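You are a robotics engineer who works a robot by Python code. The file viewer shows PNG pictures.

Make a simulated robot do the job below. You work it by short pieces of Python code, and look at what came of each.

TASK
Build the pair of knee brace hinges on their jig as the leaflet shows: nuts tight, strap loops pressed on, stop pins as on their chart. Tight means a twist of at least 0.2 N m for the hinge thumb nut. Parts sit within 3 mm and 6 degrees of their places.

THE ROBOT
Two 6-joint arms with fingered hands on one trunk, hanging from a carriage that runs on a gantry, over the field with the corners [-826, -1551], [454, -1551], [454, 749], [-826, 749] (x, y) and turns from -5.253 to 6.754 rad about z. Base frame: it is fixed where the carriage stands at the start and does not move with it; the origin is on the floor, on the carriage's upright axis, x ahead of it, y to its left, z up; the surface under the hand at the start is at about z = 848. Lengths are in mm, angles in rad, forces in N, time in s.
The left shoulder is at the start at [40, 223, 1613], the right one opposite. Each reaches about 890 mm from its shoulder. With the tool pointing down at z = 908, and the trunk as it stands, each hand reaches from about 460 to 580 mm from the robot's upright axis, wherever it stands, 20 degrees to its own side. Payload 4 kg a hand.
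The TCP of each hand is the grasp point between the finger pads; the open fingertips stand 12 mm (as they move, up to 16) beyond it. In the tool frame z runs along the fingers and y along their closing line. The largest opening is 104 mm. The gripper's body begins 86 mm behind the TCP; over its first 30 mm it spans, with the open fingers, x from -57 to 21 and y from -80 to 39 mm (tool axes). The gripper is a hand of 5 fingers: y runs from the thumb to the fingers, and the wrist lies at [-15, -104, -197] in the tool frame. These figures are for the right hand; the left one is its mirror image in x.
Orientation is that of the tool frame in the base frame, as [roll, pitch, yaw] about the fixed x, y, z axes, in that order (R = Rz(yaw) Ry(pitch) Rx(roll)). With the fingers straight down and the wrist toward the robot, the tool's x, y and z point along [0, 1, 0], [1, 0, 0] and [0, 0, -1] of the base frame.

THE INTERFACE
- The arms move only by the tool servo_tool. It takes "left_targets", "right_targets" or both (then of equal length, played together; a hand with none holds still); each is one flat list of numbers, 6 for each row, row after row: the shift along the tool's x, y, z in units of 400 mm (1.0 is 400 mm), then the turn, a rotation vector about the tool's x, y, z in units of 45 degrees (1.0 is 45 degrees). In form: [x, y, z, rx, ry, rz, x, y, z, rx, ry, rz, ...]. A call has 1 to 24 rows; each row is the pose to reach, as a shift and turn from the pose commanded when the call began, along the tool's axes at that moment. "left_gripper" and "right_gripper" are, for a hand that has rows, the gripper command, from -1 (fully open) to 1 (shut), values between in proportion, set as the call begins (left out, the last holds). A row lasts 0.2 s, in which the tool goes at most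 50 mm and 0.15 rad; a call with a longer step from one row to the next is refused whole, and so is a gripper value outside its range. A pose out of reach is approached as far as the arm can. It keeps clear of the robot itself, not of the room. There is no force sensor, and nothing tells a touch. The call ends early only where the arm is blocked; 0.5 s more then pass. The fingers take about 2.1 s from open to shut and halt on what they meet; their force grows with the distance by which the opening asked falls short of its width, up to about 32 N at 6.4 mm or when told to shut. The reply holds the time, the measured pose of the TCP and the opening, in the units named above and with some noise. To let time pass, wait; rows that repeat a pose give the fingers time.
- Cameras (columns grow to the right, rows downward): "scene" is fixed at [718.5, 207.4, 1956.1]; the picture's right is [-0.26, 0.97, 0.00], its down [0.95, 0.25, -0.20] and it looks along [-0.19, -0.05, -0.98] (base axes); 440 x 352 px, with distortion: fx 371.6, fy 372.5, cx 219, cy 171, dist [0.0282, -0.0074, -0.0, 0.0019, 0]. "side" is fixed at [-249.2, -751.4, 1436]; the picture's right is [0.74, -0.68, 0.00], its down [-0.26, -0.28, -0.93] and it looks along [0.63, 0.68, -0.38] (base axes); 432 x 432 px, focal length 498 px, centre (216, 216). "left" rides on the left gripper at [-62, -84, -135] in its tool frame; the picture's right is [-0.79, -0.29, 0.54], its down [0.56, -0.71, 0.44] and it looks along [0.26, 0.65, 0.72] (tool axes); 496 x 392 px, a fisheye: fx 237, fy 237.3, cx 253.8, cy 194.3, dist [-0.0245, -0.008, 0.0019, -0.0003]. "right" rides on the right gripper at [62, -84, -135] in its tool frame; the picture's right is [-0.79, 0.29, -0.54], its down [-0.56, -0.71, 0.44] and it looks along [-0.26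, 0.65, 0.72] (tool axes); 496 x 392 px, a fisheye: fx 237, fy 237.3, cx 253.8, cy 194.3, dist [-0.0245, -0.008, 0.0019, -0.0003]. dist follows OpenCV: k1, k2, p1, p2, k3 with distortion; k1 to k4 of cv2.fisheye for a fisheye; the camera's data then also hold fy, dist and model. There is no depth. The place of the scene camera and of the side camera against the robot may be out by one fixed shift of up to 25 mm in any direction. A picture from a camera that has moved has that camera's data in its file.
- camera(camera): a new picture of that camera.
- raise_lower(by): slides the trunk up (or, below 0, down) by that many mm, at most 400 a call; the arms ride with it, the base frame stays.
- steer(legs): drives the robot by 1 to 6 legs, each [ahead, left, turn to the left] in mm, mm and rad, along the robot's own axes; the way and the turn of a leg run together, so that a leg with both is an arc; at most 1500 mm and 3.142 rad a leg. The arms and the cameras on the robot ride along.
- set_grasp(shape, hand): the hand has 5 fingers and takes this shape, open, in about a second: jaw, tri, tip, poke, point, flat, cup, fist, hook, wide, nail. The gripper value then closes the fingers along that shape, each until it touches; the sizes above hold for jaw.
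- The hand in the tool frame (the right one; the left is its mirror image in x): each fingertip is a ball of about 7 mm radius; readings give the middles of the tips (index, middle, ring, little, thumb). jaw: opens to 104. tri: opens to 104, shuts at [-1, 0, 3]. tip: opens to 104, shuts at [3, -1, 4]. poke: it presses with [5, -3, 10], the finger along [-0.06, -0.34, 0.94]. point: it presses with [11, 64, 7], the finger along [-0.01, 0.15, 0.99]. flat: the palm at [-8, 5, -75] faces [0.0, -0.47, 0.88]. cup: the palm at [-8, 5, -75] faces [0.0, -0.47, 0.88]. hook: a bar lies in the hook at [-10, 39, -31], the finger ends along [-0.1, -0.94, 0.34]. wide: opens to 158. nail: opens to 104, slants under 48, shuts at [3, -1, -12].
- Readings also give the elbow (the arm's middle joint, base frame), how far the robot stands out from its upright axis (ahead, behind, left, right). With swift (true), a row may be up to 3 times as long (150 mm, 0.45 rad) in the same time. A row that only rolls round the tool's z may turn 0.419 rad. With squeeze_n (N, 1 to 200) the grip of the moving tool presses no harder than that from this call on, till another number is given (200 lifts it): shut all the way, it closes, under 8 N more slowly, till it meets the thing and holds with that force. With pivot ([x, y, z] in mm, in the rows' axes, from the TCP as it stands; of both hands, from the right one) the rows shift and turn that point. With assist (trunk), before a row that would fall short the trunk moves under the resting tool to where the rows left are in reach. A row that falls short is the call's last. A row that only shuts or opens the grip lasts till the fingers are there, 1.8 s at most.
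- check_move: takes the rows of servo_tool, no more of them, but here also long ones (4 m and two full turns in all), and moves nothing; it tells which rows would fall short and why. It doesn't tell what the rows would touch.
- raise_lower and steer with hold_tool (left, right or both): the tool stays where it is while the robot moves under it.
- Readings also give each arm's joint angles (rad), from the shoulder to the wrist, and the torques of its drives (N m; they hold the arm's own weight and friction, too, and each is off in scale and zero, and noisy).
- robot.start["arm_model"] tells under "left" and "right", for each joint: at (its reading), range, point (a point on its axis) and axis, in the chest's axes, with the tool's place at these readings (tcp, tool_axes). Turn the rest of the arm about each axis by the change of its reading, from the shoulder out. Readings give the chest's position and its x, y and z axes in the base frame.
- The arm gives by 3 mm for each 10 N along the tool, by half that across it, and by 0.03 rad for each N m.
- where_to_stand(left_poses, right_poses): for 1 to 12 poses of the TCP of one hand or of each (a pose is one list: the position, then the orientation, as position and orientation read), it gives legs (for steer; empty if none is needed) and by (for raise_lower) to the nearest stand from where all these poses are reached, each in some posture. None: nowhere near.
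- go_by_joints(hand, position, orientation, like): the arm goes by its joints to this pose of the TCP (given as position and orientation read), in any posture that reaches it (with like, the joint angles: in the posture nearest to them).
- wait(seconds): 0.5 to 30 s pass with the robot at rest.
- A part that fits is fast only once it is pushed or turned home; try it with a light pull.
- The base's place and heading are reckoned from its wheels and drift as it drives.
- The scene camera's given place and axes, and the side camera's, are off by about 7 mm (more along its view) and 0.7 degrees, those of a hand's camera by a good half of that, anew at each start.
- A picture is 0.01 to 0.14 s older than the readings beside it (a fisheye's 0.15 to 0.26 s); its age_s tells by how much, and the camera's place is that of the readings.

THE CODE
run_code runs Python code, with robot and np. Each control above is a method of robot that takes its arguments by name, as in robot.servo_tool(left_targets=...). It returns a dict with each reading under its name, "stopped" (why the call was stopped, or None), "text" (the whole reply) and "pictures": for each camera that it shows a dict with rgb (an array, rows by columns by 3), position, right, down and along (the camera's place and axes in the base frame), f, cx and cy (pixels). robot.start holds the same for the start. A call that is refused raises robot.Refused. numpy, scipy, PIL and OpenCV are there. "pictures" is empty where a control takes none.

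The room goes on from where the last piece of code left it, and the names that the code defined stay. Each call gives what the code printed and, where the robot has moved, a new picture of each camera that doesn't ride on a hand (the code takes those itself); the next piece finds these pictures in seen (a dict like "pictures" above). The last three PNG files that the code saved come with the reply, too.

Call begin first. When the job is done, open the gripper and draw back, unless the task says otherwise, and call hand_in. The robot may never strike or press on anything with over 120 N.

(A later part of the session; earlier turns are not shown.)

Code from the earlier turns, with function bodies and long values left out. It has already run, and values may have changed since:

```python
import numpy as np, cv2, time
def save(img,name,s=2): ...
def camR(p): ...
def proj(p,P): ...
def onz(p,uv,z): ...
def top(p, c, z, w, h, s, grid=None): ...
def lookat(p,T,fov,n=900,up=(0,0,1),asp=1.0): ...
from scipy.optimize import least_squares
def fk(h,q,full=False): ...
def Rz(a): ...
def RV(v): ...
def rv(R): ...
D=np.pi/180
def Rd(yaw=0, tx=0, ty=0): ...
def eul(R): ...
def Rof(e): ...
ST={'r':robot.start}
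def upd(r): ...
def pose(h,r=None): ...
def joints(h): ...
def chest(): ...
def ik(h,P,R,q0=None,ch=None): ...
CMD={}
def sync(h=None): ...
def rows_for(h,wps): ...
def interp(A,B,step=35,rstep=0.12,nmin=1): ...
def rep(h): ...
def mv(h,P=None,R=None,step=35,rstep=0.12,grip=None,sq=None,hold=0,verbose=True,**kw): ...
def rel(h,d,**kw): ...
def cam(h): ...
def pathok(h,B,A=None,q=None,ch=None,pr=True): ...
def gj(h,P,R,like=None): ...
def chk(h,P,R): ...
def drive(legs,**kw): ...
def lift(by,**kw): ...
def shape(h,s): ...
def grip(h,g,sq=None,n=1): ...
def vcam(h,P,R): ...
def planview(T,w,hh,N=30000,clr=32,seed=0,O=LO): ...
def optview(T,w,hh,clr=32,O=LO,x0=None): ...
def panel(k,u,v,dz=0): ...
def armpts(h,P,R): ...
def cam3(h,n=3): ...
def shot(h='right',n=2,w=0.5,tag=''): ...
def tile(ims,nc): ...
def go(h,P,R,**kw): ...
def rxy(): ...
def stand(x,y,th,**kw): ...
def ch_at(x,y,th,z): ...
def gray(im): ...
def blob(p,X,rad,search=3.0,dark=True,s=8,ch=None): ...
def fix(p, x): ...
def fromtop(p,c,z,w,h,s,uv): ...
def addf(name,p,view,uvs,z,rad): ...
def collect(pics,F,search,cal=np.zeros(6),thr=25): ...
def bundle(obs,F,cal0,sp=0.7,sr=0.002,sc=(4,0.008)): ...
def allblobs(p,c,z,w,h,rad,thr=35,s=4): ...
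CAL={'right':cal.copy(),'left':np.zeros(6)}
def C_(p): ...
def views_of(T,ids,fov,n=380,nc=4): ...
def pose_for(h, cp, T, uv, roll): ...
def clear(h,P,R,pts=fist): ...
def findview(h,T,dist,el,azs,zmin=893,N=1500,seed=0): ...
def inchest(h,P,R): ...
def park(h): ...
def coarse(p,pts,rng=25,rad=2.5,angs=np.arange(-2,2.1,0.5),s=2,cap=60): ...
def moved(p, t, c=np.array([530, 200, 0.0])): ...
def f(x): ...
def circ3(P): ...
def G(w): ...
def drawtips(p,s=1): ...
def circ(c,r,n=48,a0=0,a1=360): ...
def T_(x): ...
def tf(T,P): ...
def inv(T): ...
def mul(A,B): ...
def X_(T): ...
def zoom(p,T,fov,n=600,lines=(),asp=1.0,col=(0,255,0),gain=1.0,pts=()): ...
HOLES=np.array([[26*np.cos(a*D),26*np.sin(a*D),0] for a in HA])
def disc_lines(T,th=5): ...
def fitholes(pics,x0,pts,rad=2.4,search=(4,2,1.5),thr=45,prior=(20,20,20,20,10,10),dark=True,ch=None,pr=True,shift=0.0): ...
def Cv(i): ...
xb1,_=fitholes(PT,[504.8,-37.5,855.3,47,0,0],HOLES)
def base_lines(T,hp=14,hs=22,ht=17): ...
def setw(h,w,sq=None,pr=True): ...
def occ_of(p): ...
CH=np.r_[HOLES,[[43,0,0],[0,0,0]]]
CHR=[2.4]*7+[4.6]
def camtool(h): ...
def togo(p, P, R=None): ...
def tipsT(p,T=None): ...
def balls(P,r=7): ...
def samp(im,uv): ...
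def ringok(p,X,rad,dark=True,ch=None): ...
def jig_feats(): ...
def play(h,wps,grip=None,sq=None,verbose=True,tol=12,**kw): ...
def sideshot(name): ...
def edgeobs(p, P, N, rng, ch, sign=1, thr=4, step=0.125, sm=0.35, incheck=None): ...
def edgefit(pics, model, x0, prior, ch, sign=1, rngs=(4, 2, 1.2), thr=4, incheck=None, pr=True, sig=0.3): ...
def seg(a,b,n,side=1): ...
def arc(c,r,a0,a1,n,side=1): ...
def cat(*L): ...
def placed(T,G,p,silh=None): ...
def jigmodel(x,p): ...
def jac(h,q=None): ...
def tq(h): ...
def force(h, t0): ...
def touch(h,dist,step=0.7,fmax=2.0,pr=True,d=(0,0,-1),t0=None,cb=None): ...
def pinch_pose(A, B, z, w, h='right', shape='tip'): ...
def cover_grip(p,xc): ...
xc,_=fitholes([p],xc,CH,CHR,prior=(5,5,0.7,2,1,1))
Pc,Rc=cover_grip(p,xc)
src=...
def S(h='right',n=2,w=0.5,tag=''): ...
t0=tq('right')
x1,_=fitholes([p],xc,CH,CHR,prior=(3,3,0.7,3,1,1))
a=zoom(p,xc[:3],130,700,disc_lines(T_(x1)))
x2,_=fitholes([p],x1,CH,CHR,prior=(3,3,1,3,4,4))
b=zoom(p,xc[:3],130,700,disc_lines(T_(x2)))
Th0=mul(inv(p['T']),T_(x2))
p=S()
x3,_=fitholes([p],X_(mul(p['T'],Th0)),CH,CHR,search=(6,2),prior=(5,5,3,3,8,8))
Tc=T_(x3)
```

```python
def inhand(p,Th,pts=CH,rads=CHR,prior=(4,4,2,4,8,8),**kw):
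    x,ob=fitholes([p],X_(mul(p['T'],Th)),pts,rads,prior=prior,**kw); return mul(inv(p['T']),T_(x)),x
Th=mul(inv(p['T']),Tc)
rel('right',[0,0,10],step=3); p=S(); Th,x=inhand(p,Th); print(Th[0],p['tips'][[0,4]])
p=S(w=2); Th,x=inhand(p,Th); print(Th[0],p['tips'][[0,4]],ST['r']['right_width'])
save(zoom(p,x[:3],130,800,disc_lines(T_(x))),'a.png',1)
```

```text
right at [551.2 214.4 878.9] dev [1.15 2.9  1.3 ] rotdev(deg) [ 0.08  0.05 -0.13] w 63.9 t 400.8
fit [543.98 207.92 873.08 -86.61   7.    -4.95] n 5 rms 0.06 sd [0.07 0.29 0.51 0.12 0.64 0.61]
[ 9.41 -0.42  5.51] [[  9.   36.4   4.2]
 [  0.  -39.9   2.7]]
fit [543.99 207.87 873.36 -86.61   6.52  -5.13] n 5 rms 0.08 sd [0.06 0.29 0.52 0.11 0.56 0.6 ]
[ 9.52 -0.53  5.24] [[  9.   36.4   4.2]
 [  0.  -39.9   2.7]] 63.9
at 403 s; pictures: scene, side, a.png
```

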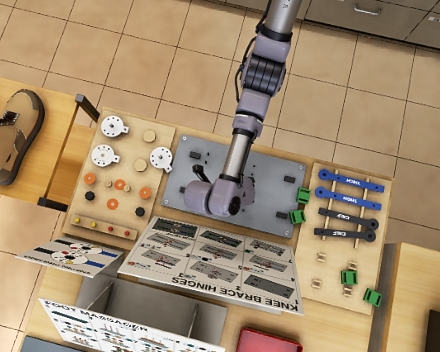

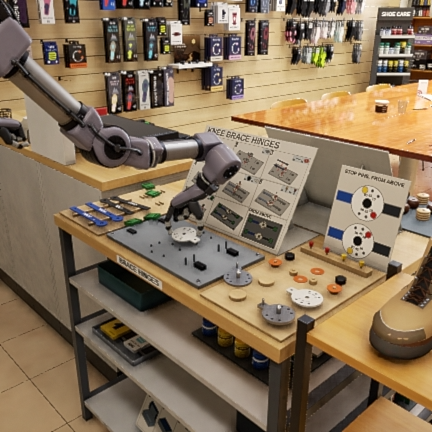

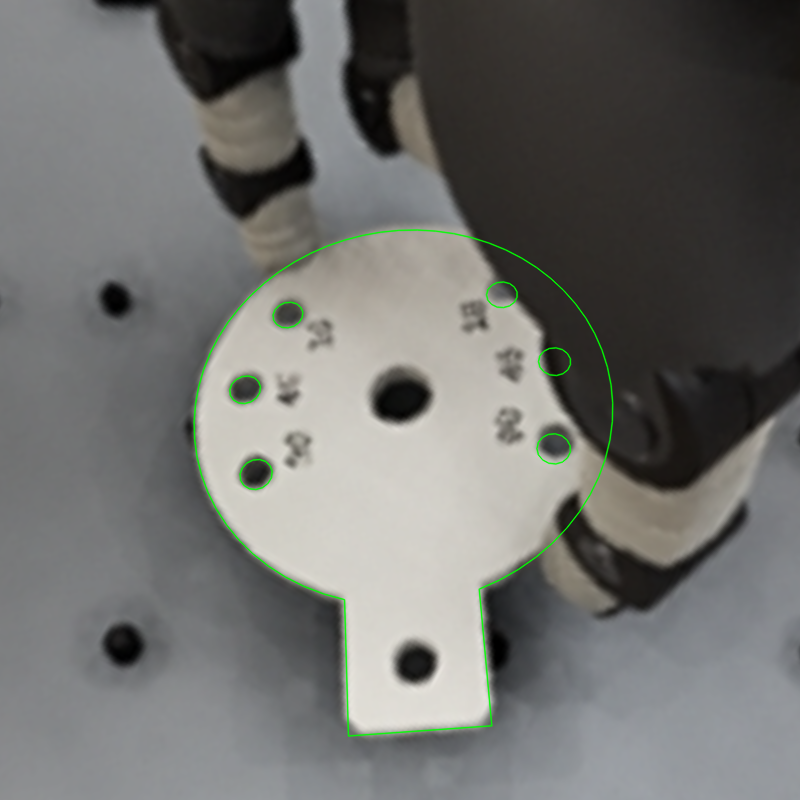

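```python
go('right',[548,210,900],CMD['right'][1],step=8,verbose=False)
go('right',[500,190,915],Rd(40),step=15,rstep=0.08,verbose=False)
go('right',[490,150,915],Rd(-30),step=15,rstep=0.08)
p=S(); Th,x=inhand(p,Th); print(Th[0])
stand(0,240,0); print(pose('right')[0])
go('right',[480,-120,915],Rd(-55),step=15,rstep=0.08); p=S(); Th,x=inhand(p,Th); print(Th[0])
save(top(p,[470,-80],858,220,200,4,25),'a.png',1)
```

```text
right at [491.  150.  917.2] dev [1.  0.  2.2] rotdev(deg) [ 0.16 -0.07 -0.24] w 63.9 t 412.2
fit [494.2  159.31 912.48 119.88  -9.22   4.63] n 3 rms 0.16 sd [0.87 0.91 2.46 0.59 1.72 2.53]
[9.68 0.33 3.86]
drive None [-3.4, 239.2, 0.004] [-1.0, 239.0, 1423.4]
[435.6 -57.  916.7]
right at [ 479.6 -119.5  913.5] dev [-0.4  0.5 -1.5] rotdev(deg) [ 0.34  0.17 -0.28] w 67.5 t 416.3
fit [ 487.82 -112.19  910.81   94.34   -6.13    9.34] n 3 rms 0.05 sd [0.41 0.95 1.94 0.55 1.5  2.19]
[10.29 -0.13  3.16]
at 417 s; pictures: scene, side, a.png
```

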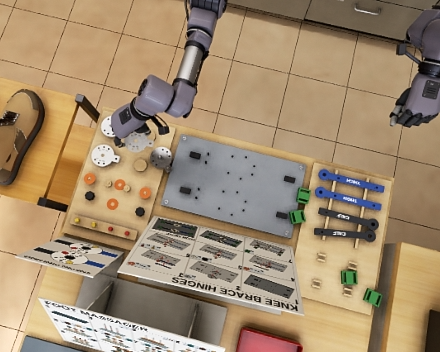

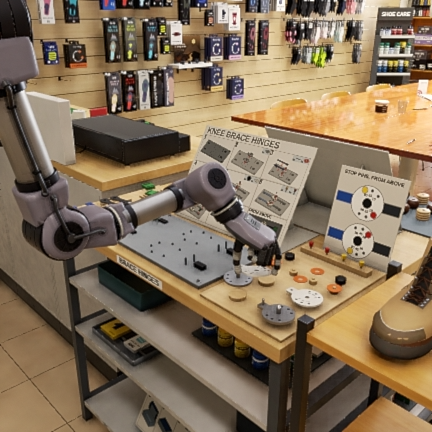

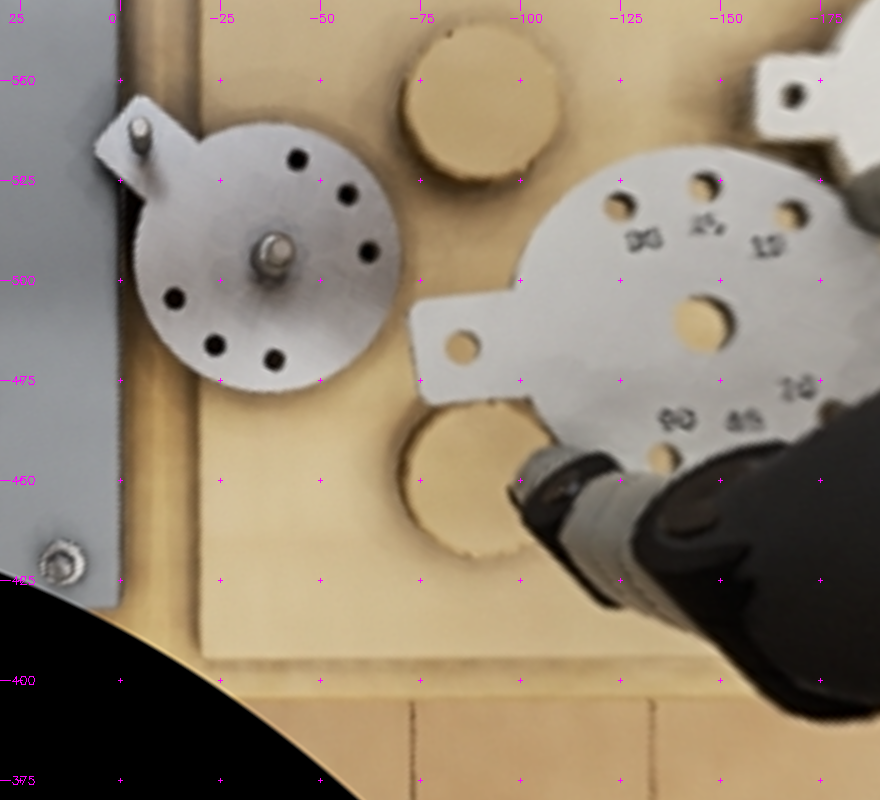

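```python
src=r'''
GD=cat(arc([0,0,0],34,20,340,70),seg([35,10,0],[50,10,0],8,-1),seg([35,-10,0],[50,-10,0],8),seg([52,-8,0],[52,8,0],8))
GDH=cat(GD,arc([0,0,0],5.3,0,340,14,-1),arc([43,0,0],2.8,0,320,8,-1),*[arc(h,2.6,0,300,6,-1) for h in HOLES])
def discmodel(x,p): return placed(T_(x),GDH,p)
def show_obs(p,T,fov,ob,lines=(),n=700,z=None,**kw):
    u,ok=ob[1],ob[2]; return zoom(p,T,fov,n,lines,pts=onz(p,u[ok],T[2]),**kw)
def level_pose(Th,P,yaw):
    R=Rz(yaw*D)@Th[1].T; return np.asarray(P,float)-R@Th[0],R
'''
open('/workdir/lib17.py','w').write(src); exec(src)
x0=X_(mul(p['T'],(np.array([9.5,-0.4,5.3]),Th[1])))
x,ob=edgefit([p],discmodel,x0,[3,3,1.5,3,5,5],[-0.6,0,1],1,rngs=(3,1.5,1.2),thr=6)
Th=mul(inv(p['T']),T_(x)); print(Th[0])
a=show_obs(p,x[:3],120,ob[0],disc_lines(T_(x)))
P,R=level_pose(Th,[450.5,-90,880],92); Pc,Rc=togo(p,P,R); go('right',Pc+[0,0,15],Rc,step=15,verbose=False); go('right',Pc,Rc,step=8)
p=S(); x,ob=edgefit([p],discmodel,X_(mul(p['T'],Th)),[3,3,1.5,3,5,5],[-0.6,0,1],1,rngs=(3,1.5,1.2),thr=6)
save(tile([a,show_obs(p,x[:3],120,ob[0],disc_lines(T_(x))+[circ([450.5,-90,858],20)])],2),'a.png',1)
```

```text
edge [ 487.25 -112.19  909.15   95.48   -6.48    8.17] n 107 med 0.17 inl 0.91 sd [0.07 0.17 0.33 0.11 0.41 0.39]
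[ 9.81 -0.46  4.82]
right at [441.3 -98.3 883.4] dev [-1.03 -0.57 -0.59] rotdev(deg) [-0.09  0.12  0.07] w 67.6 t 418.7
edge [449.17 -91.23 881.64  91.94   0.     0.64] n 105 med 0.18 inl 0.86 sd [0.12 0.17 0.44 0.11 0.42 0.41]
at 419 s; pictures: scene, side, a.png
```

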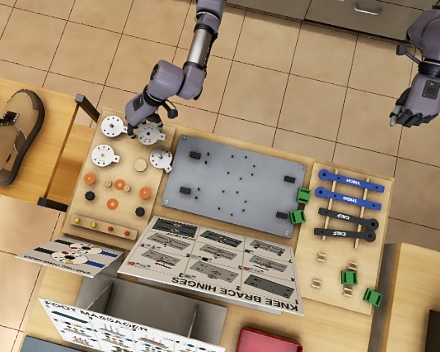

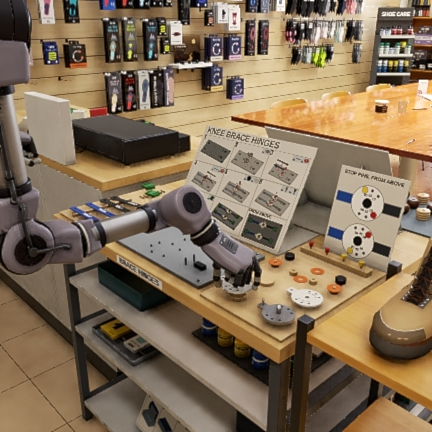

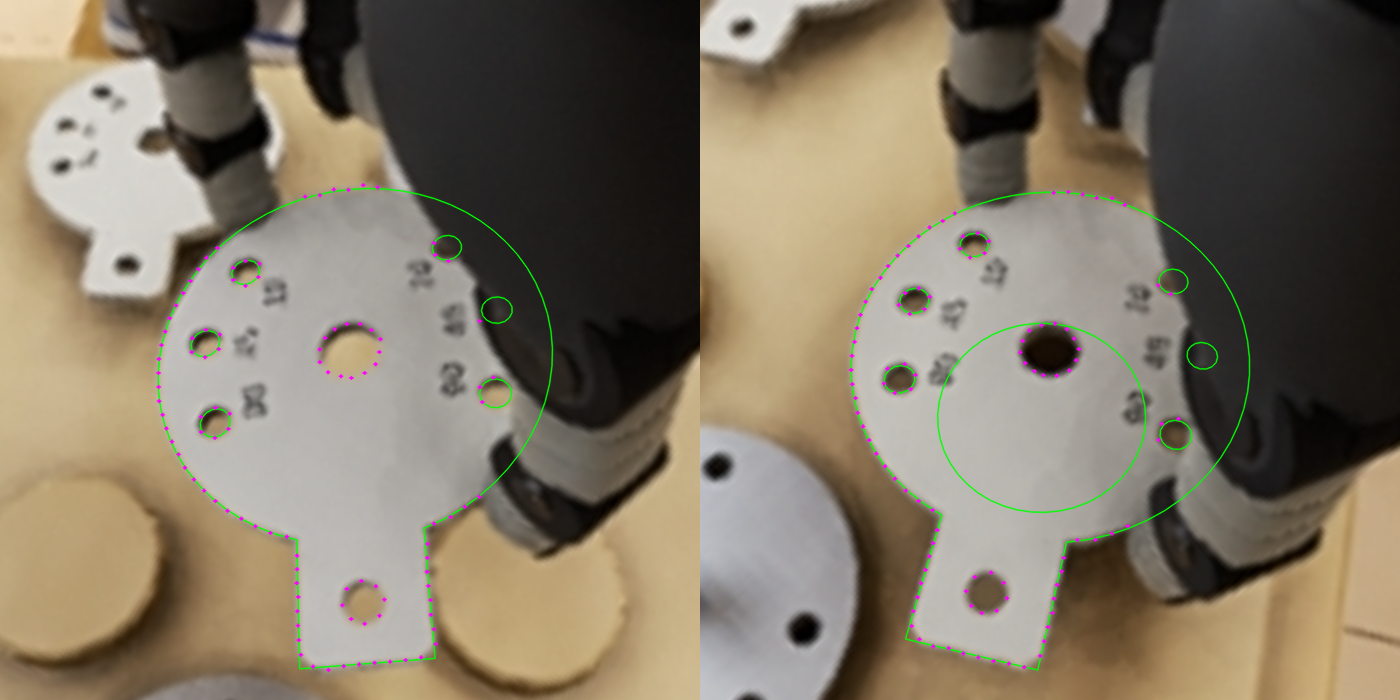

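```python
rel('right',[0.8,0.5,-15],step=5); p=S(); x,ob=edgefit([p],discmodel,X_(mul(p['T'],Th)),[3,3,1.5,3,5,5],[-0.6,0,1],1,rngs=(3,1.5,1.2),thr=6)
d=x[2]-861.0; print(d); touch('right',d,0.7,1.5)
p=S(); x,ob=edgefit([p],discmodel,X_(mul(p['T'],Th)),[3,3,1.5,3,5,5],[-0.6,0,1],1,rngs=(3,1.5,1.2),thr=6); print(mul(inv(p['T']),T_(x))[0])
setw('right',80); rel('right',[0,0,45],step=10); p=S()
xc1,_=fitholes([p],[x[0],x[1],861.4,x[3],0,0],CH,CHR,prior=(3,3,1,3,2,2))
save(zoom(p,xc1[:3],200,800,disc_lines(T_(xc1))),'a.png',1)
```

```text
right at [441.9 -98.5 868.5] dev [-1.23 -1.27 -0.49] rotdev(deg) [-0.15  0.22  0.07] w 67.6 t 420.5
edge [450.15 -90.15 866.87  92.04   0.39   0.87] n 105 med 0.17 inl 0.89 sd [0.12 0.18 0.47 0.11 0.43 0.43]
5.86665675669235
touch 868.3:-1.5 867.6:-0.7 866.9:1.9 F [-1.09  1.36  1.9 ] read [442.  -96.9 867. ]
edge [449.97 -89.01 864.65  92.02   0.52   0.6 ] n 105 med 0.17 inl 0.92 sd [0.12 0.16 0.43 0.1  0.41 0.36]
[ 9.96 -1.25  3.55]
right w 82.7 idx [10.2 46.7  4.3] mid [ -9.9  -3.4 -47.1] thumb [ -0.7 -47.5   4.3]
right at [440.7 -97.  911.5] dev [-2.43  0.23 -0.39] rotdev(deg) [-0.09  0.12  0.07] w 82.7 t 426.0
fit [449.49 -90.1  861.49  92.36  -1.69  -1.17] n 7 rms 0.24 sd [0.11 0.22 0.56 0.21 1.04 0.67]
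at 426 s; pictures: scene, side, a.png
```

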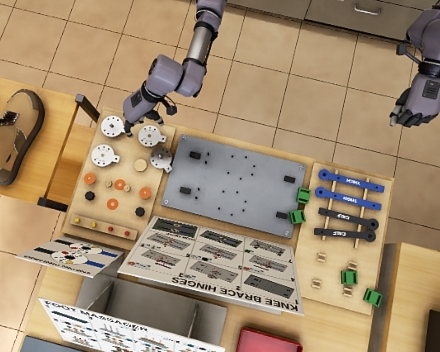

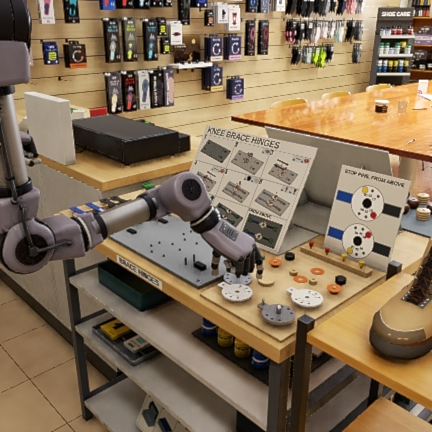

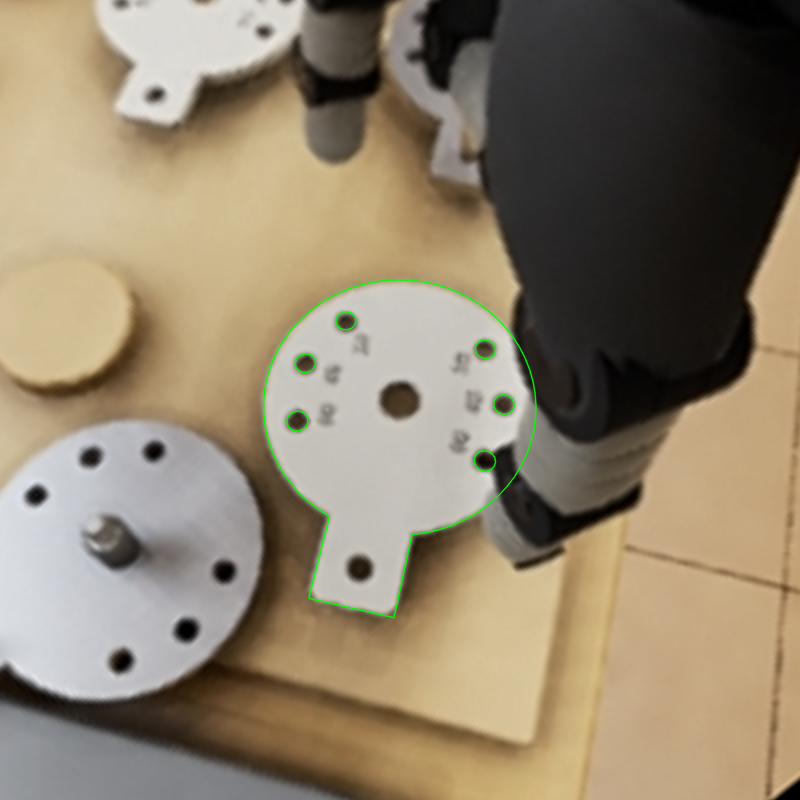

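```python
src=r'''
def touch(h,dist,step=0.7,fmax=2.5,pr=True,d=(0,0,-1),t0=None,cb=None):
    d=np.array(d,float); hist=[tq(h)]; out=[]; n=max(1,int(round(dist/step))); fs=[]; hit=False
    for i in range(n):
        mv(h,CMD[h][0]+d*step,verbose=False)
        base=t0 if t0 is not None else np.mean(hist[:max(1,min(4,len(hist)-1))],0)
        F=force(h,base); hist.append(tq(h)); f=-F@d; fs.append(f); out.append('%.1f:%.1f'%(CMD[h][0][2],f))
        if cb: cb()
        if f>fmax+1.5 or (len(fs)>1 and f>fmax and fs[-2]>0.35*fmax): hit=True; break
    if pr: print('touch',' '.join(out),'F',F,'read',pose(h)[0],'HIT' if hit else '')
    return hit
'''
open('/workdir/lib18.py','w').write(src); exec(src)
go('right',[500,-60,935],Rd(-42),verbose=False); shape('right','tri'); setw('right',36,sq=200)
p1=S(); Xn,b=coarse(p1,tf(T_(xb1),HOLES),rng=12,cap=120); print(b)
x,_=fitholes([p1],xb1+[b[1],b[2],0,b[3],0,0],HOLES,prior=(5,5,1,2,1,1))
go('right',[505,-65,895],Rd(-42),verbose=False); p2=S(); x,_=fitholes([p2],x,HOLES,prior=(5,5,1,2,1,1))
go('right',[530,-50,900],Rd(-10),verbose=False); p3=S(); x,_=fitholes([p3],x,HOLES,prior=(5,5,1,2,1,1))
x,_=fitholes([p1,p2,p3],x,HOLES,prior=(5,5,3,2,3,3)); xb=x
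Tb=T_(xb); Rg=RV([xb[4]*D,xb[5]*D,0])@Rd(xb[3]-90); Pg=tf(Tb,[0,0,13.0])-Rg@np.array([-1.2,1.0,0])
go('right',Pg+[0,0,22],Rg); p=S(); x,_=fitholes([p],xb,HOLES,prior=(3,3,0.5,2,.5,.5))
save(zoom(p,xb[:3],120,800,base_lines(T_(x),12,21,16)+balls(tipsT(p)[[0,1,4]]-[0,0,22])),'a.png',1)
```

```text
right tri 101.2 [[11.0, 57.3, 3.1], [-10.7, 54.1, 4.6], [-25.8, -6.6, -55.2], [-42.6, -9.8, -62.8], [-0.6, -59.1, 1.7]]
right w 36.0 idx [ 8.1 24.4  4.1] mid [-9.4 25.1  4. ] thumb [  0.  -25.5   2.7]
(np.float32(597.8937), np.float64(2.0), np.float64(-1.5), np.float64(0.5))
fit [506.63 -38.41 855.33  48.71   2.16  -1.48] n 6 rms 0.09 sd [0.09 0.27 0.71 0.17 0.64 0.57]
fit [506.03 -36.89 854.91  48.59   1.78  -0.88] n 6 rms 0.15 sd [0.07 0.22 0.53 0.19 0.58 0.55]
fit [505.84 -37.17 855.34  48.67   1.83  -1.27] n 4 rms 0.16 sd [0.12 0.17 0.5  0.15 0.77 0.51]
fit [506.1  -37.5  854.23  48.79   2.26  -2.11] n 14 rms 0.55 sd [0.07 0.15 0.38 0.14 0.55 0.46]
path right err 0.0 margin 0.01 jump 0.17 [ 0.09 -0.14  0.    1.48 -0.57 -1.08  0.86]
Traceback (most recent call last):
  File "code61", line 22, in <module>
    go('right',Pg+[0,0,22],Rg); p=S(); x,_=fitholes([p],xb,HOLES,prior=(3,3,0.5,2,.5,.5))
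    ~~^^^^^^^^^^^^^^^^^^^^^^^^
RuntimeError: path not ok
at 435 s; pictures: scene, side
```

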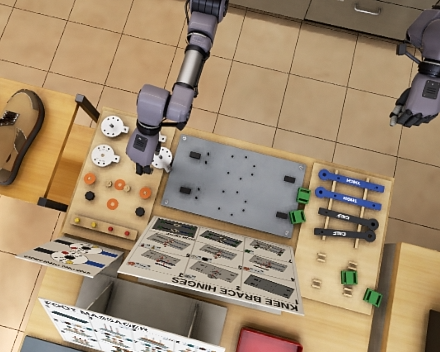

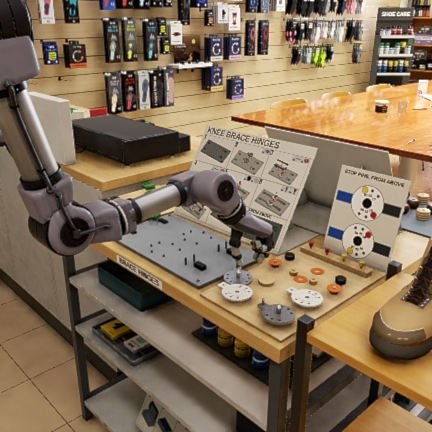

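```python
rel('right',[0,0,20],verbose=False); stand(0,295,0)
Tb=T_(xb); Rg=RV([xb[4]*D,xb[5]*D,0])@Rd(xb[3]-90)
def base_grip(x,h=13.0):
    return tf(T_(x),[0,0,h])-Rg@np.array([-1.2,1.0,0])
go('right',base_grip(xb)+[0,0,35],Rg); p=S(); Xn,b=coarse(p,tf(T_(xb),HOLES),rng=8,cap=120); print(b)
x,_=fitholes([p],xb+[b[1],b[2],0.6,b[3],0,0],HOLES,prior=(3,3,0.5,2,.5,.5))
Pc,Rc=togo(p,base_grip(x),Rg); go('right',Pc+[0,0,15],Rc,step=10); p=S(); x,_=fitholes([p],x,HOLES,prior=(3,3,0.5,2,.5,.5)); xb=x
Pc2,Rc=togo(p,base_grip(x),Rg); print(Pc,Pc2)
save(zoom(p,xb[:3],120,800,base_lines(T_(x),12,21,16)+balls(tipsT(p)[[0,1,4]]-[0,0,15])),'a.png',1)
```

```text
drive None [-2.6, 296.1, -0.003] [-1.0, 296.1, 1423.0]
right at [505.8 -34.8 901.8] dev [ 0.15  1.65 -0.47] rotdev(deg) [-0.15 -0.01 -0.1 ] w 36.0 t 438.1
(np.float32(387.63885), np.float64(0.5), np.float64(-1.0), np.float64(0.0))
fit [506.31 -37.76 855.03  48.65   2.16  -1.9 ] n 4 rms 0.08 sd [0.1  0.24 0.47 0.15 0.37 0.44]
right at [506.6 -37.5 884.1] dev [1.03 1.62 0.71] rotdev(deg) [-0.2   0.11  0.19] w 36.0 t 439.4
fit [505.04 -38.34 855.08  48.6    2.23  -1.88] n 4 rms 0.09 sd [0.09 0.23 0.41 0.15 0.33 0.36]
[505.57 -39.12 868.39] [504.79 -39.45 868.64]
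at 440 s; pictures: scene, side, a.png
```

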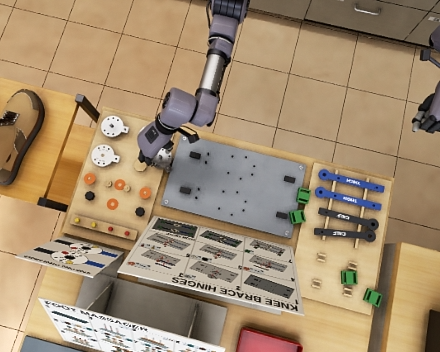

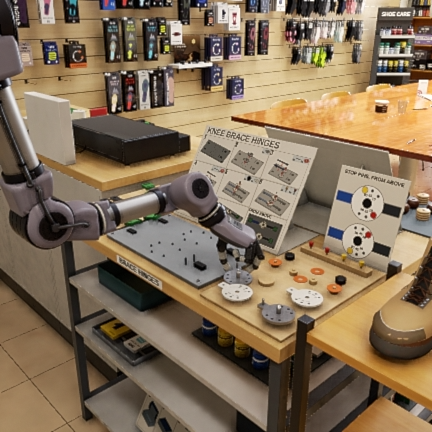

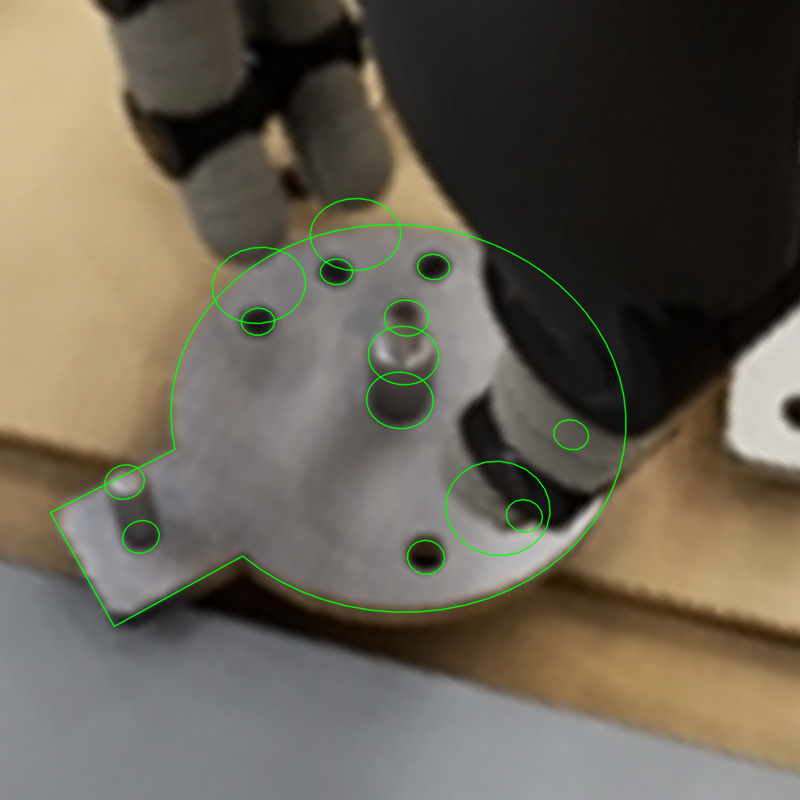

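```python
Pg=(Pc+2*Pc2)/3; dn=Rg[:,2]
setw('right',22); go('right',Pg-dn*5,Rg,step=5); touch('right',9,0.7,2.5,d=dn)
p=S(); x,_=fitholes([p],xb,HOLES,prior=(3,3,0.7,2,.5,.5)); print('tcp in base frame',tf(inv(T_(x)),p['T'][0]),tf(inv(T_(x)),tipsT(p)[[0,1,4]]))
```

```text
right w 21.0 idx [ 7.5 17.9  4.1] mid [-10.   18.    3.9] thumb [  0.5 -19.    3.4]
right at [505.2 -38.6 873.7] dev [0.34 0.94 0.15] rotdev(deg) [-0.2   0.11  0.19] w 21.0 t 442.5
touch 872.8:-0.6 872.2:-2.7 871.5:-1.3 870.8:-1.4 870.1:-0.0 869.4:-1.5 868.7:0.7 868.0:1.8 867.3:3.5 F [-1.36  0.79  3.52] read [506.5 -37.8 868.4] HIT
too few 0
tcp in base frame [ 2.18  0.03 12.48] [[  9.79 -17.84   8.46]
 [ -7.71 -18.04   8.64]
 [  2.58  19.02   9.01]]
at 447 s; pictures: scene, side
```

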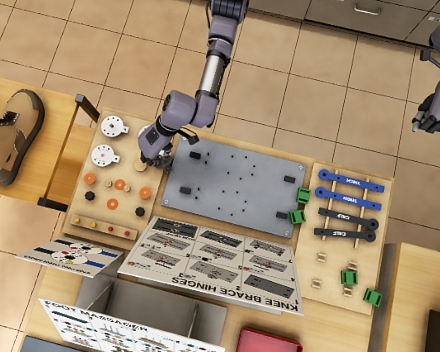

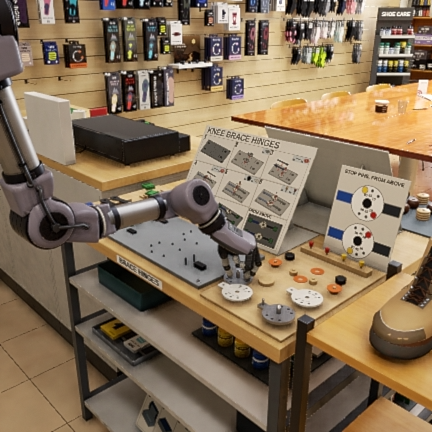

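```python
go('right',CMD['right'][0]-dn*2.0,Rg,verbose=False); p=S(); a=zoom(p,xb[:3],120,500,base_lines(T_(xb),12,21,16),gain=1.3)
setw('right',0,sq=15); p=S(); b=zoom(p,xb[:3],120,500,base_lines(T_(xb),12,21,16),gain=1.3); Th=mul(inv(p['T']),T_(xb))
rel('right',[0,0,12],step=4); p=S(); print(p['tips'][[0,1,4]]); T=mul(p['T'],Th)
c=zoom(p,T[0],120,500,base_lines(T,12,21,16),gain=1.3)
save(tile([a,b,c],3),'a.png',1)
```

```text
right w 0.1 idx [6.  8.2 3.9] mid [-10.1   7.5   4.3] thumb [ 0.1 -8.3  1.9]
right at [504.9 -37.1 881. ] dev [-0.12  2.27 -0.25] rotdev(deg) [-0.15 -0.01  0.07] w 0.0 t 451.0
[[ 6.   8.2  3.9]
 [-9.7  6.1  3.8]
 [ 0.3 -6.9  2.2]]
at 452 s; pictures: scene, side, a.png
```

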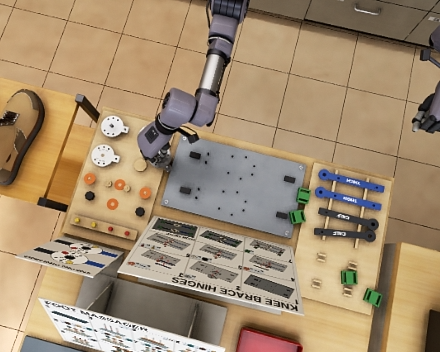

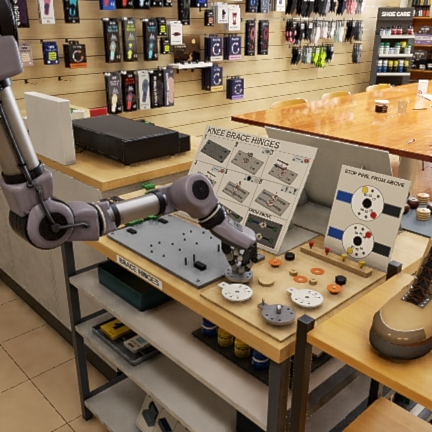

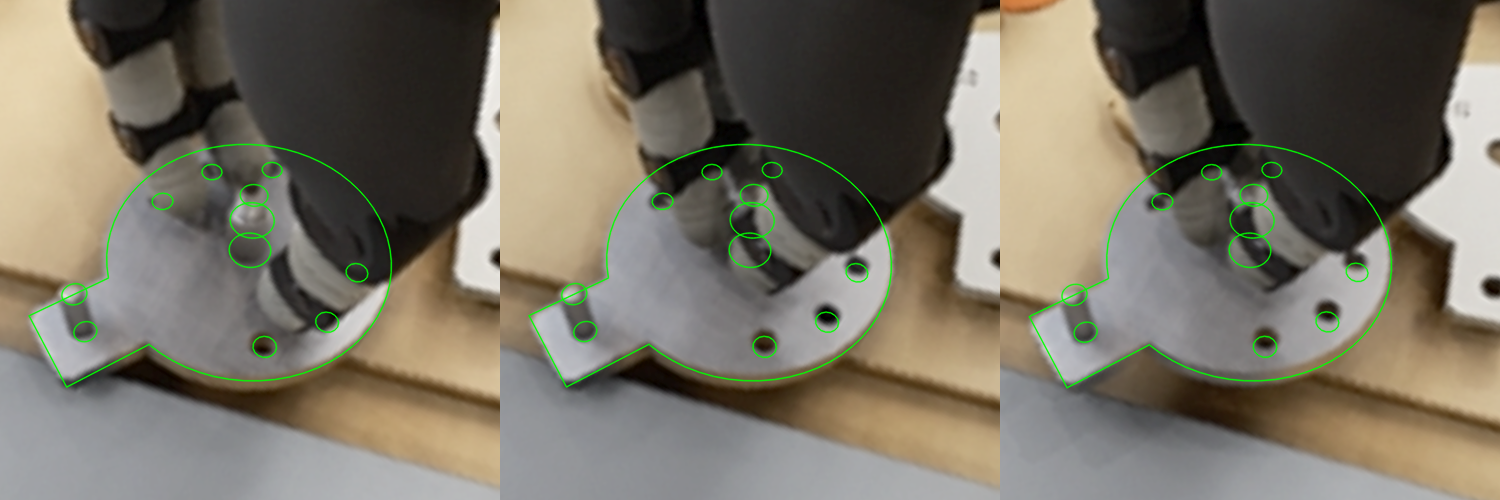

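```python
src=r'''
GB=cat(arc([0,0,0],34,20,340,90),seg([35,10,0],[50,10,0],8,-1),seg([35,-10,0],[50,-10,0],8),seg([52,-8,0],[52,8,0],8))
def partfit(p,x0,G,ch,holes,rads,prior,sign=1,rngs=(3,1.5,1.2),thr=5,hthr=30,pr=True,incheck=None,useocc=False,sig=0.3,silh=None):
    x=np.array(x0,float); x0=x.copy(); prior=np.array(prior,float); rads=np.broadcast_to(rads,len(holes))
    for rng in rngs:
        P,N,Tn,vis=placed(T_(x),G,p,silh); u,ok=edgeobs(p,P,N,rng,ch,sign,thr,incheck=incheck); ok&=vis
        tg=proj(p,P+0.3*Tn)-proj(p,P-0.3*Tn); tg/=np.linalg.norm(tg,axis=1,keepdims=True)+1e-9; n=np.stack([tg[:,1],-tg[:,0]],1)
        hb=[]
        for k,H in enumerate(tf(T_(x),holes) if len(holes) else []):
            uv=proj(p,H)
            if not(5<uv[0]<490 and 5<uv[1]<386): continue
            if useocc and p['occ'][int(uv[1]),int(uv[0])]: continue
            b=blob(p,H,rads[k],rng)
            if b and b[1]>hthr and ringok(p,b[2],rads[k]): hb.append((k,b[0]))
        def f(y):
            T=T_(y); r=[((proj(p,tf(T,G[0]))-u)*n).sum(1)[ok]/sig]
            r+=[(proj(p,tf(T,holes[k]))-uv)/0.1 for k,uv in hb]
            return np.concatenate(r)
        def g(y):
            r=f(y); return np.r_[np.sign(r)*np.sqrt(np.log1p(r**2)),(y-x0)/prior]
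        s=least_squares(g,x,x_scale=np.minimum(prior,1)); x=s.x
    r=f(x); ne=ok.sum()
    if pr: print('part',x,'edges',ne,'inl %.2f'%(np.abs(r[:ne])<1.6).mean(),'holes',[k for k,_ in hb],'hres %.2f'%(0.1*np.abs(r[ne:]).max() if hb else 0),'sd',np.sqrt(np.diag(np.linalg.pinv(s.jac.T@s.jac))))
    return x,(p,u,ok)
'''
open('/workdir/lib19.py','w').write(src); exec(src)
rel('right',[0,0,25],step=8,verbose=False); go('right',[560,-110,915],Rd(0),step=20)
p=S(n=3); x,ob=partfit(p,X_(mul(p['T'],Th)),GB,[-0.8,0,1],HOLES,2.4,[3,3,1.0,3,4,4]); Th=mul(inv(p['T']),T_(x)); print(Th[0],p['tips'][[0,1,4]])
save(show_obs(p,x[:3],120,ob,base_lines(T_(x),12,21,16),900,gain=1.2),'a.png',1)
```

```text
right at [ 560.5 -108.7  915.1] dev [0.5 1.3 0.1] rotdev(deg) [-0.17 -0.26  0.36] w 0.0 t 454.6
part [ 563.14 -108.97  901.86   94.95    0.02    3.54] edges 78 inl 0.96 holes [0, 1] hres 1.07 sd [0.11 0.09 0.21 0.19 0.37 0.29]
[-0.9   2.77 13.2 ] [[ 6.   8.2  3.9]
 [-9.7  6.1  3.8]
 [ 0.3 -6.9  2.2]]
at 455 s; pictures: scene, side, a.png
```

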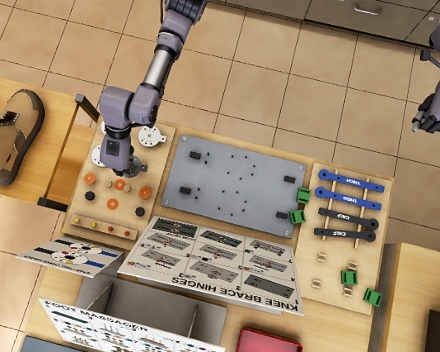

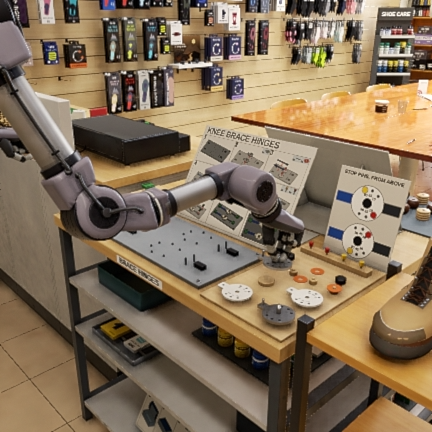

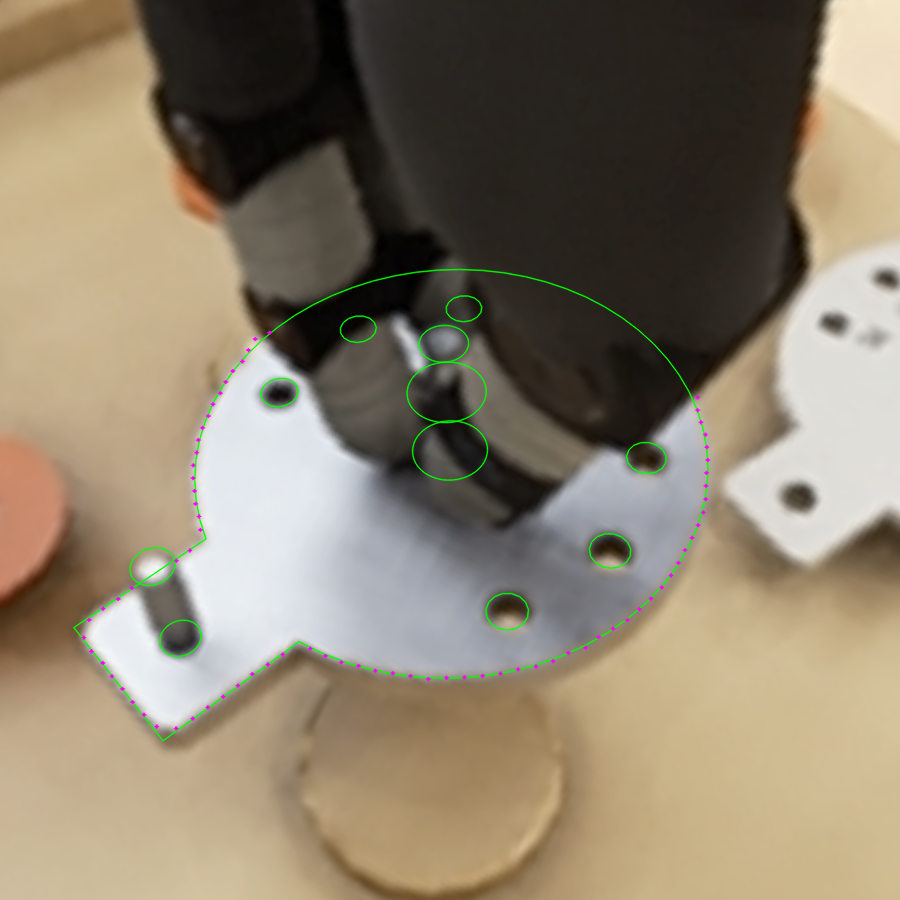

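```python
src=r'''
GBH=cat(GB,*[arc(h,2.6,0,315,8,-1) for h in HOLES])
NEST=[[37.65*np.sin(a*D),37.65*np.cos(a*D),0] for a in (67.5,-67.5,135,-135)]+[[13.5,45,0],[-13.5,45,0]]
JP=np.array([np.array(q)+[s*55.9,0,0] for s in (-1,1) for q in NEST])
HC={'near':np.array([-55.9,0,0.]),'far':np.array([55.9,0,0.])}
def hide(p,P,r):
    # add a ball (held part) to the picture's hidden region
    m=p['occ'].copy()
    for X in np.atleast_2d(P):
        uv=proj(p,X); cv2.circle(m,tuple(int(v) for v in uv.round()),int(r*237/np.linalg.norm(X-p['position'])),1,-1)
    p['occ']=m
def hidepoly(p,P):
    m=p['occ'].copy(); cv2.fillPoly(m,[proj(p,P).round().astype(np.int32)],1); p['occ']=m
def jigfit(p,x0,first=False,idx=None,prior=(3,3,0.5,1,0.1,0.1),pr=True):
    x0=np.array(x0,float); pts=JP if idx is None else JP[idx]
    if first:
        P=tf(T_(x0),pts); u=proj(p,P).round().astype(int); ok=[0<a<495 and 0<b<391 and not p['occ'][b,a] for a,b in u]
        Xn,b=coarse(p,P[ok],rng=14); c=P[ok].mean(0); x0[:3]=Rz(b[3]*D)@(x0[:3]-c)+c+[b[1],b[2],0]; x0[3]+=b[3]
    x0[2]=851; x0[4:]=0
    x,ob=fitholes([p],x0,pts,2.6,search=(3,1.5),thr=22,prior=prior,pr=pr)
    return x,ob
def pin_lines(xj): return [circ(q,3,16) for q in tf(T_(xj),JP)]
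'''
open('/workdir/lib20.py','w').write(src); exec(src)
x,ob=partfit(p,x,GBH,[-0.8,0,1],[],2.4,[3,3,1.0,3,4,4]); Th=mul(inv(p['T']),T_(x)); print(Th[0])
P,R=level_pose(Th,[500,-20,900],90); go('right',P,R,step=20,verbose=False)
stand(20,480,0)
P,R=level_pose(Th,[570,120,895],90); go('right',P,R,step=20)
p=S(); hidepoly(p,tf(mul(p['T'],Th),np.r_[circ([0,0,0],40,30,20,340),[[58,-15,0],[58,15,0]]]))
xj,ob=jigfit(p,[529.15,200.4,851,0,0,0],True,prior=(5,5,2,2,.5,.5))
for q,k,u in ob: print(k,tf(inv(T_(xj)),onz(p,u,xj[2]))-JP[k])
save(zoom(p,[530,190,851],240,1000,pin_lines(xj)),'a.png',1)
```

```text
part [ 563.04 -108.92  901.84   95.08    0.47    3.67] edges 109 inl 0.94 holes [] hres 0.00 sd [0.1  0.08 0.18 0.15 0.31 0.25]
[-0.84  2.66 13.22]
drive None [19.9, 477.5, 0.005] [18.7, 476.8, 1423.5]
right at [565.3 121.5 908.6] dev [-1.27  0.22  0.6 ] rotdev(deg) [ 0.06  0.14 -0.02] w 0.0 t 459.7
too few 1
2 [-1.36  1.17  0.  ]
at 460 s; pictures: scene, side, a.png
```

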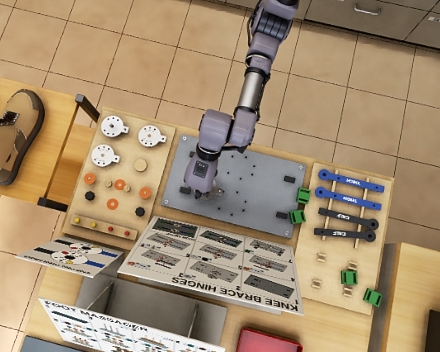

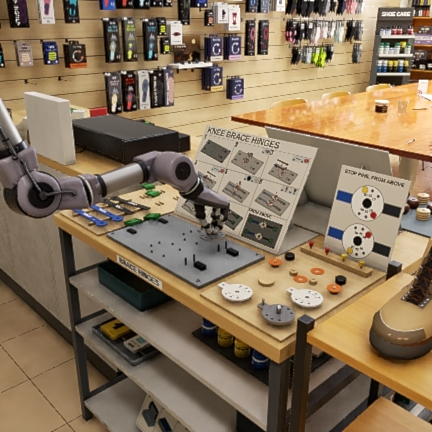

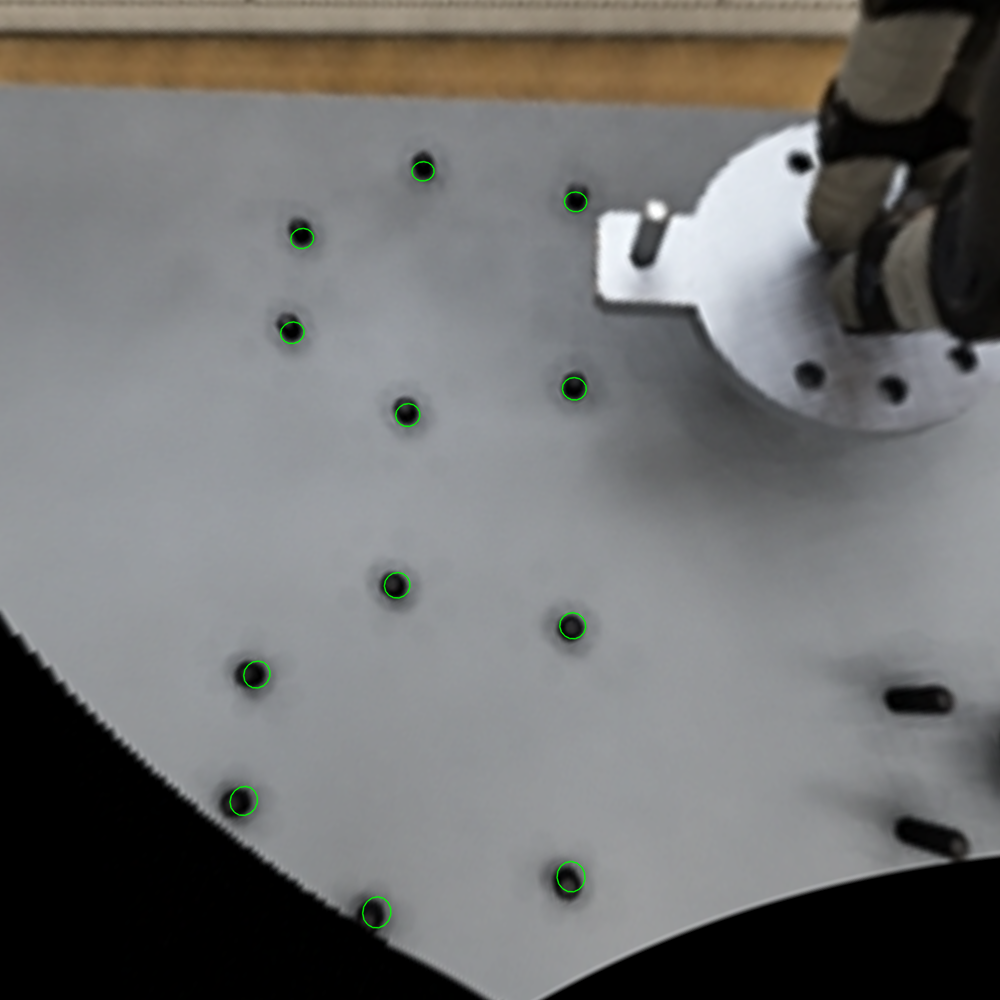

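```python
s10=open('/workdir/lib10.py').read().replace("pr=True,shift=0.0):","pr=True,ring=0.0):").replace("ringok(p,b[2],rads[k],dark,ch)","(ring is None or ringok(p,b[2],rads[k]+ring,dark,ch))")
open('/workdir/lib10.py','w').write(s10); exec(s10)
s20=open('/workdir/lib20.py').read().replace("thr=22,prior=prior,pr=pr)","thr=18,prior=prior,pr=pr,ring=2.0)")
open('/workdir/lib20.py','w').write(s20); exec(s20)
xj,ob=jigfit(p,[529.15,200.4,851,0,0,0],True,prior=(5,5,2,2,.5,.5))
for q,k,u in ob: print(k,tf(inv(T_(xj)),onz(p,u,xj[2]))-JP[k])
print([round(blob(p,X,2.6,3)[1]) for X in tf(T_(xj),JP) if blob(p,X,2.6,3)])
```

```text
fit [529.2  199.33 849.4   -0.05   0.49  -2.  ] n 9 rms 0.31 sd [0.1  0.07 0.22 0.05 0.38 0.19]
0 [-0.49 -0.45  0.64]
2 [-0.39  0.43  1.26]
3 [0.74 0.3  3.08]
4 [-0.1  -0.31  1.1 ]
6 [ 2.28  0.5  -3.38]
7 [ 0.64  0.01 -0.88]
9 [ 0.83  0.27 -0.83]
10 [ 1.64  0.77 -2.87]
11 [ 1.04  0.49 -1.91]
[55, 42, 52, 52, 54, 49, 55, 64, 55, 56, 60, 67]
at 460 s; pictures: none, as the robot has not moved
```

```python
src=r'''
def cyl_sil(p,B,ax,r0,H,r1=None,n=7,side=3):
    # outline of an upright round body as seen from p: near half of the foot, far half of the top
    r1=r0 if r1 is None else r1
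    v=B+ax*H/2-p['position']; v=v-ax*(v@ax); v/=np.linalg.norm(v); w=np.cross(ax,v)
    a=np.linspace(-75,75,n)*D; Nf=np.outer(np.cos(a),v)+np.outer(np.sin(a),w); Tf=np.outer(-np.sin(a),v)+np.outer(np.cos(a),w)
    L=[(B+ax*H+r1*Nf,Nf,Tf),(B-r0*Nf,-Nf,Tf)]
    if side:
        t=np.linspace(0.15,0.85,side)
        for s in (1,-1): L.append((B+np.outer(t*H,ax)+s*r0*w,np.tile(s*w,(side,1)),np.tile(ax,(side,1))))
    return cat(*L)
'''
open('/workdir/lib21.py','w').write(src); exec(src)
UP=np.array([0,0,1.])
def mk_pinmodel(idx,H=None):
    def m(x,p):
        T=T_(x[:6]); G=cat(*[cyl_sil(p,B,T[1][:,2],x[6],x[7],x[6]-x[8],n=7,side=1) for B in tf(T,JP[idx])]); return G[0],G[1],G[2],np.ones(len(G[0]),bool)
    return m
vis9=[1,2,3,4,5,6,8,10,11]
LUM=[-0.3,-0.5,-0.2]
for hh,ids,dy in [('right',range(9,22),0),('left',range(23,36),-1.3)]:
    ps=[Cv(i) for i in ids]
    x,ob=edgefit(ps,mk_pinmodel(vis9),[529.15,200.4+dy,849,0,0,0,2.8,5,0.3],[3,3,3,1,1,1,1,3,0.5],LUM,1,rngs=(2,1.5),thr=8,sig=0.5)
x,ob=edgefit([p],mk_pinmodel(list(range(12))),[529.15,199.4,849,0,0,0,2.8,5,0.3],[3,3,3,1,1,1,1,3,0.5],LUM,1,rngs=(2,1.5,1.2),thr=8)
T=T_(x); ims=[]
for k in [6,10,7,0,4,5,1,3]:
    B=tf(T,JP[k]); ims.append(zoom(p,B+[0,0,2],22,300,[circ(B,x[6]),circ(B+[0,0,x[7]],x[6]-x[8])],gain=1.5))
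save(tile(ims,4),'a.png',1)
```

```text
edge [529.12 200.52 851.43  -0.05  -0.08   0.1    2.65   3.55  -0.12] n 1584 med 0.44 inl 0.56 sd [0.04 0.03 0.16 0.03 0.14 0.07 0.04 0.22 0.08]
edge [529.25 199.15 851.22  -0.04   0.17  -0.07   2.57   3.36  -0.05] n 1506 med 0.38 inl 0.63 sd [0.04 0.03 0.17 0.02 0.15 0.07 0.05 0.24 0.08]
edge [529.26 199.34 852.25   0.    -0.08   0.01   2.83   3.69   0.08] n 153 med 0.13 inl 0.97 sd [0.05 0.04 0.28 0.04 0.25 0.17 0.05 0.32 0.11]
at 460 s; pictures: a.png
```

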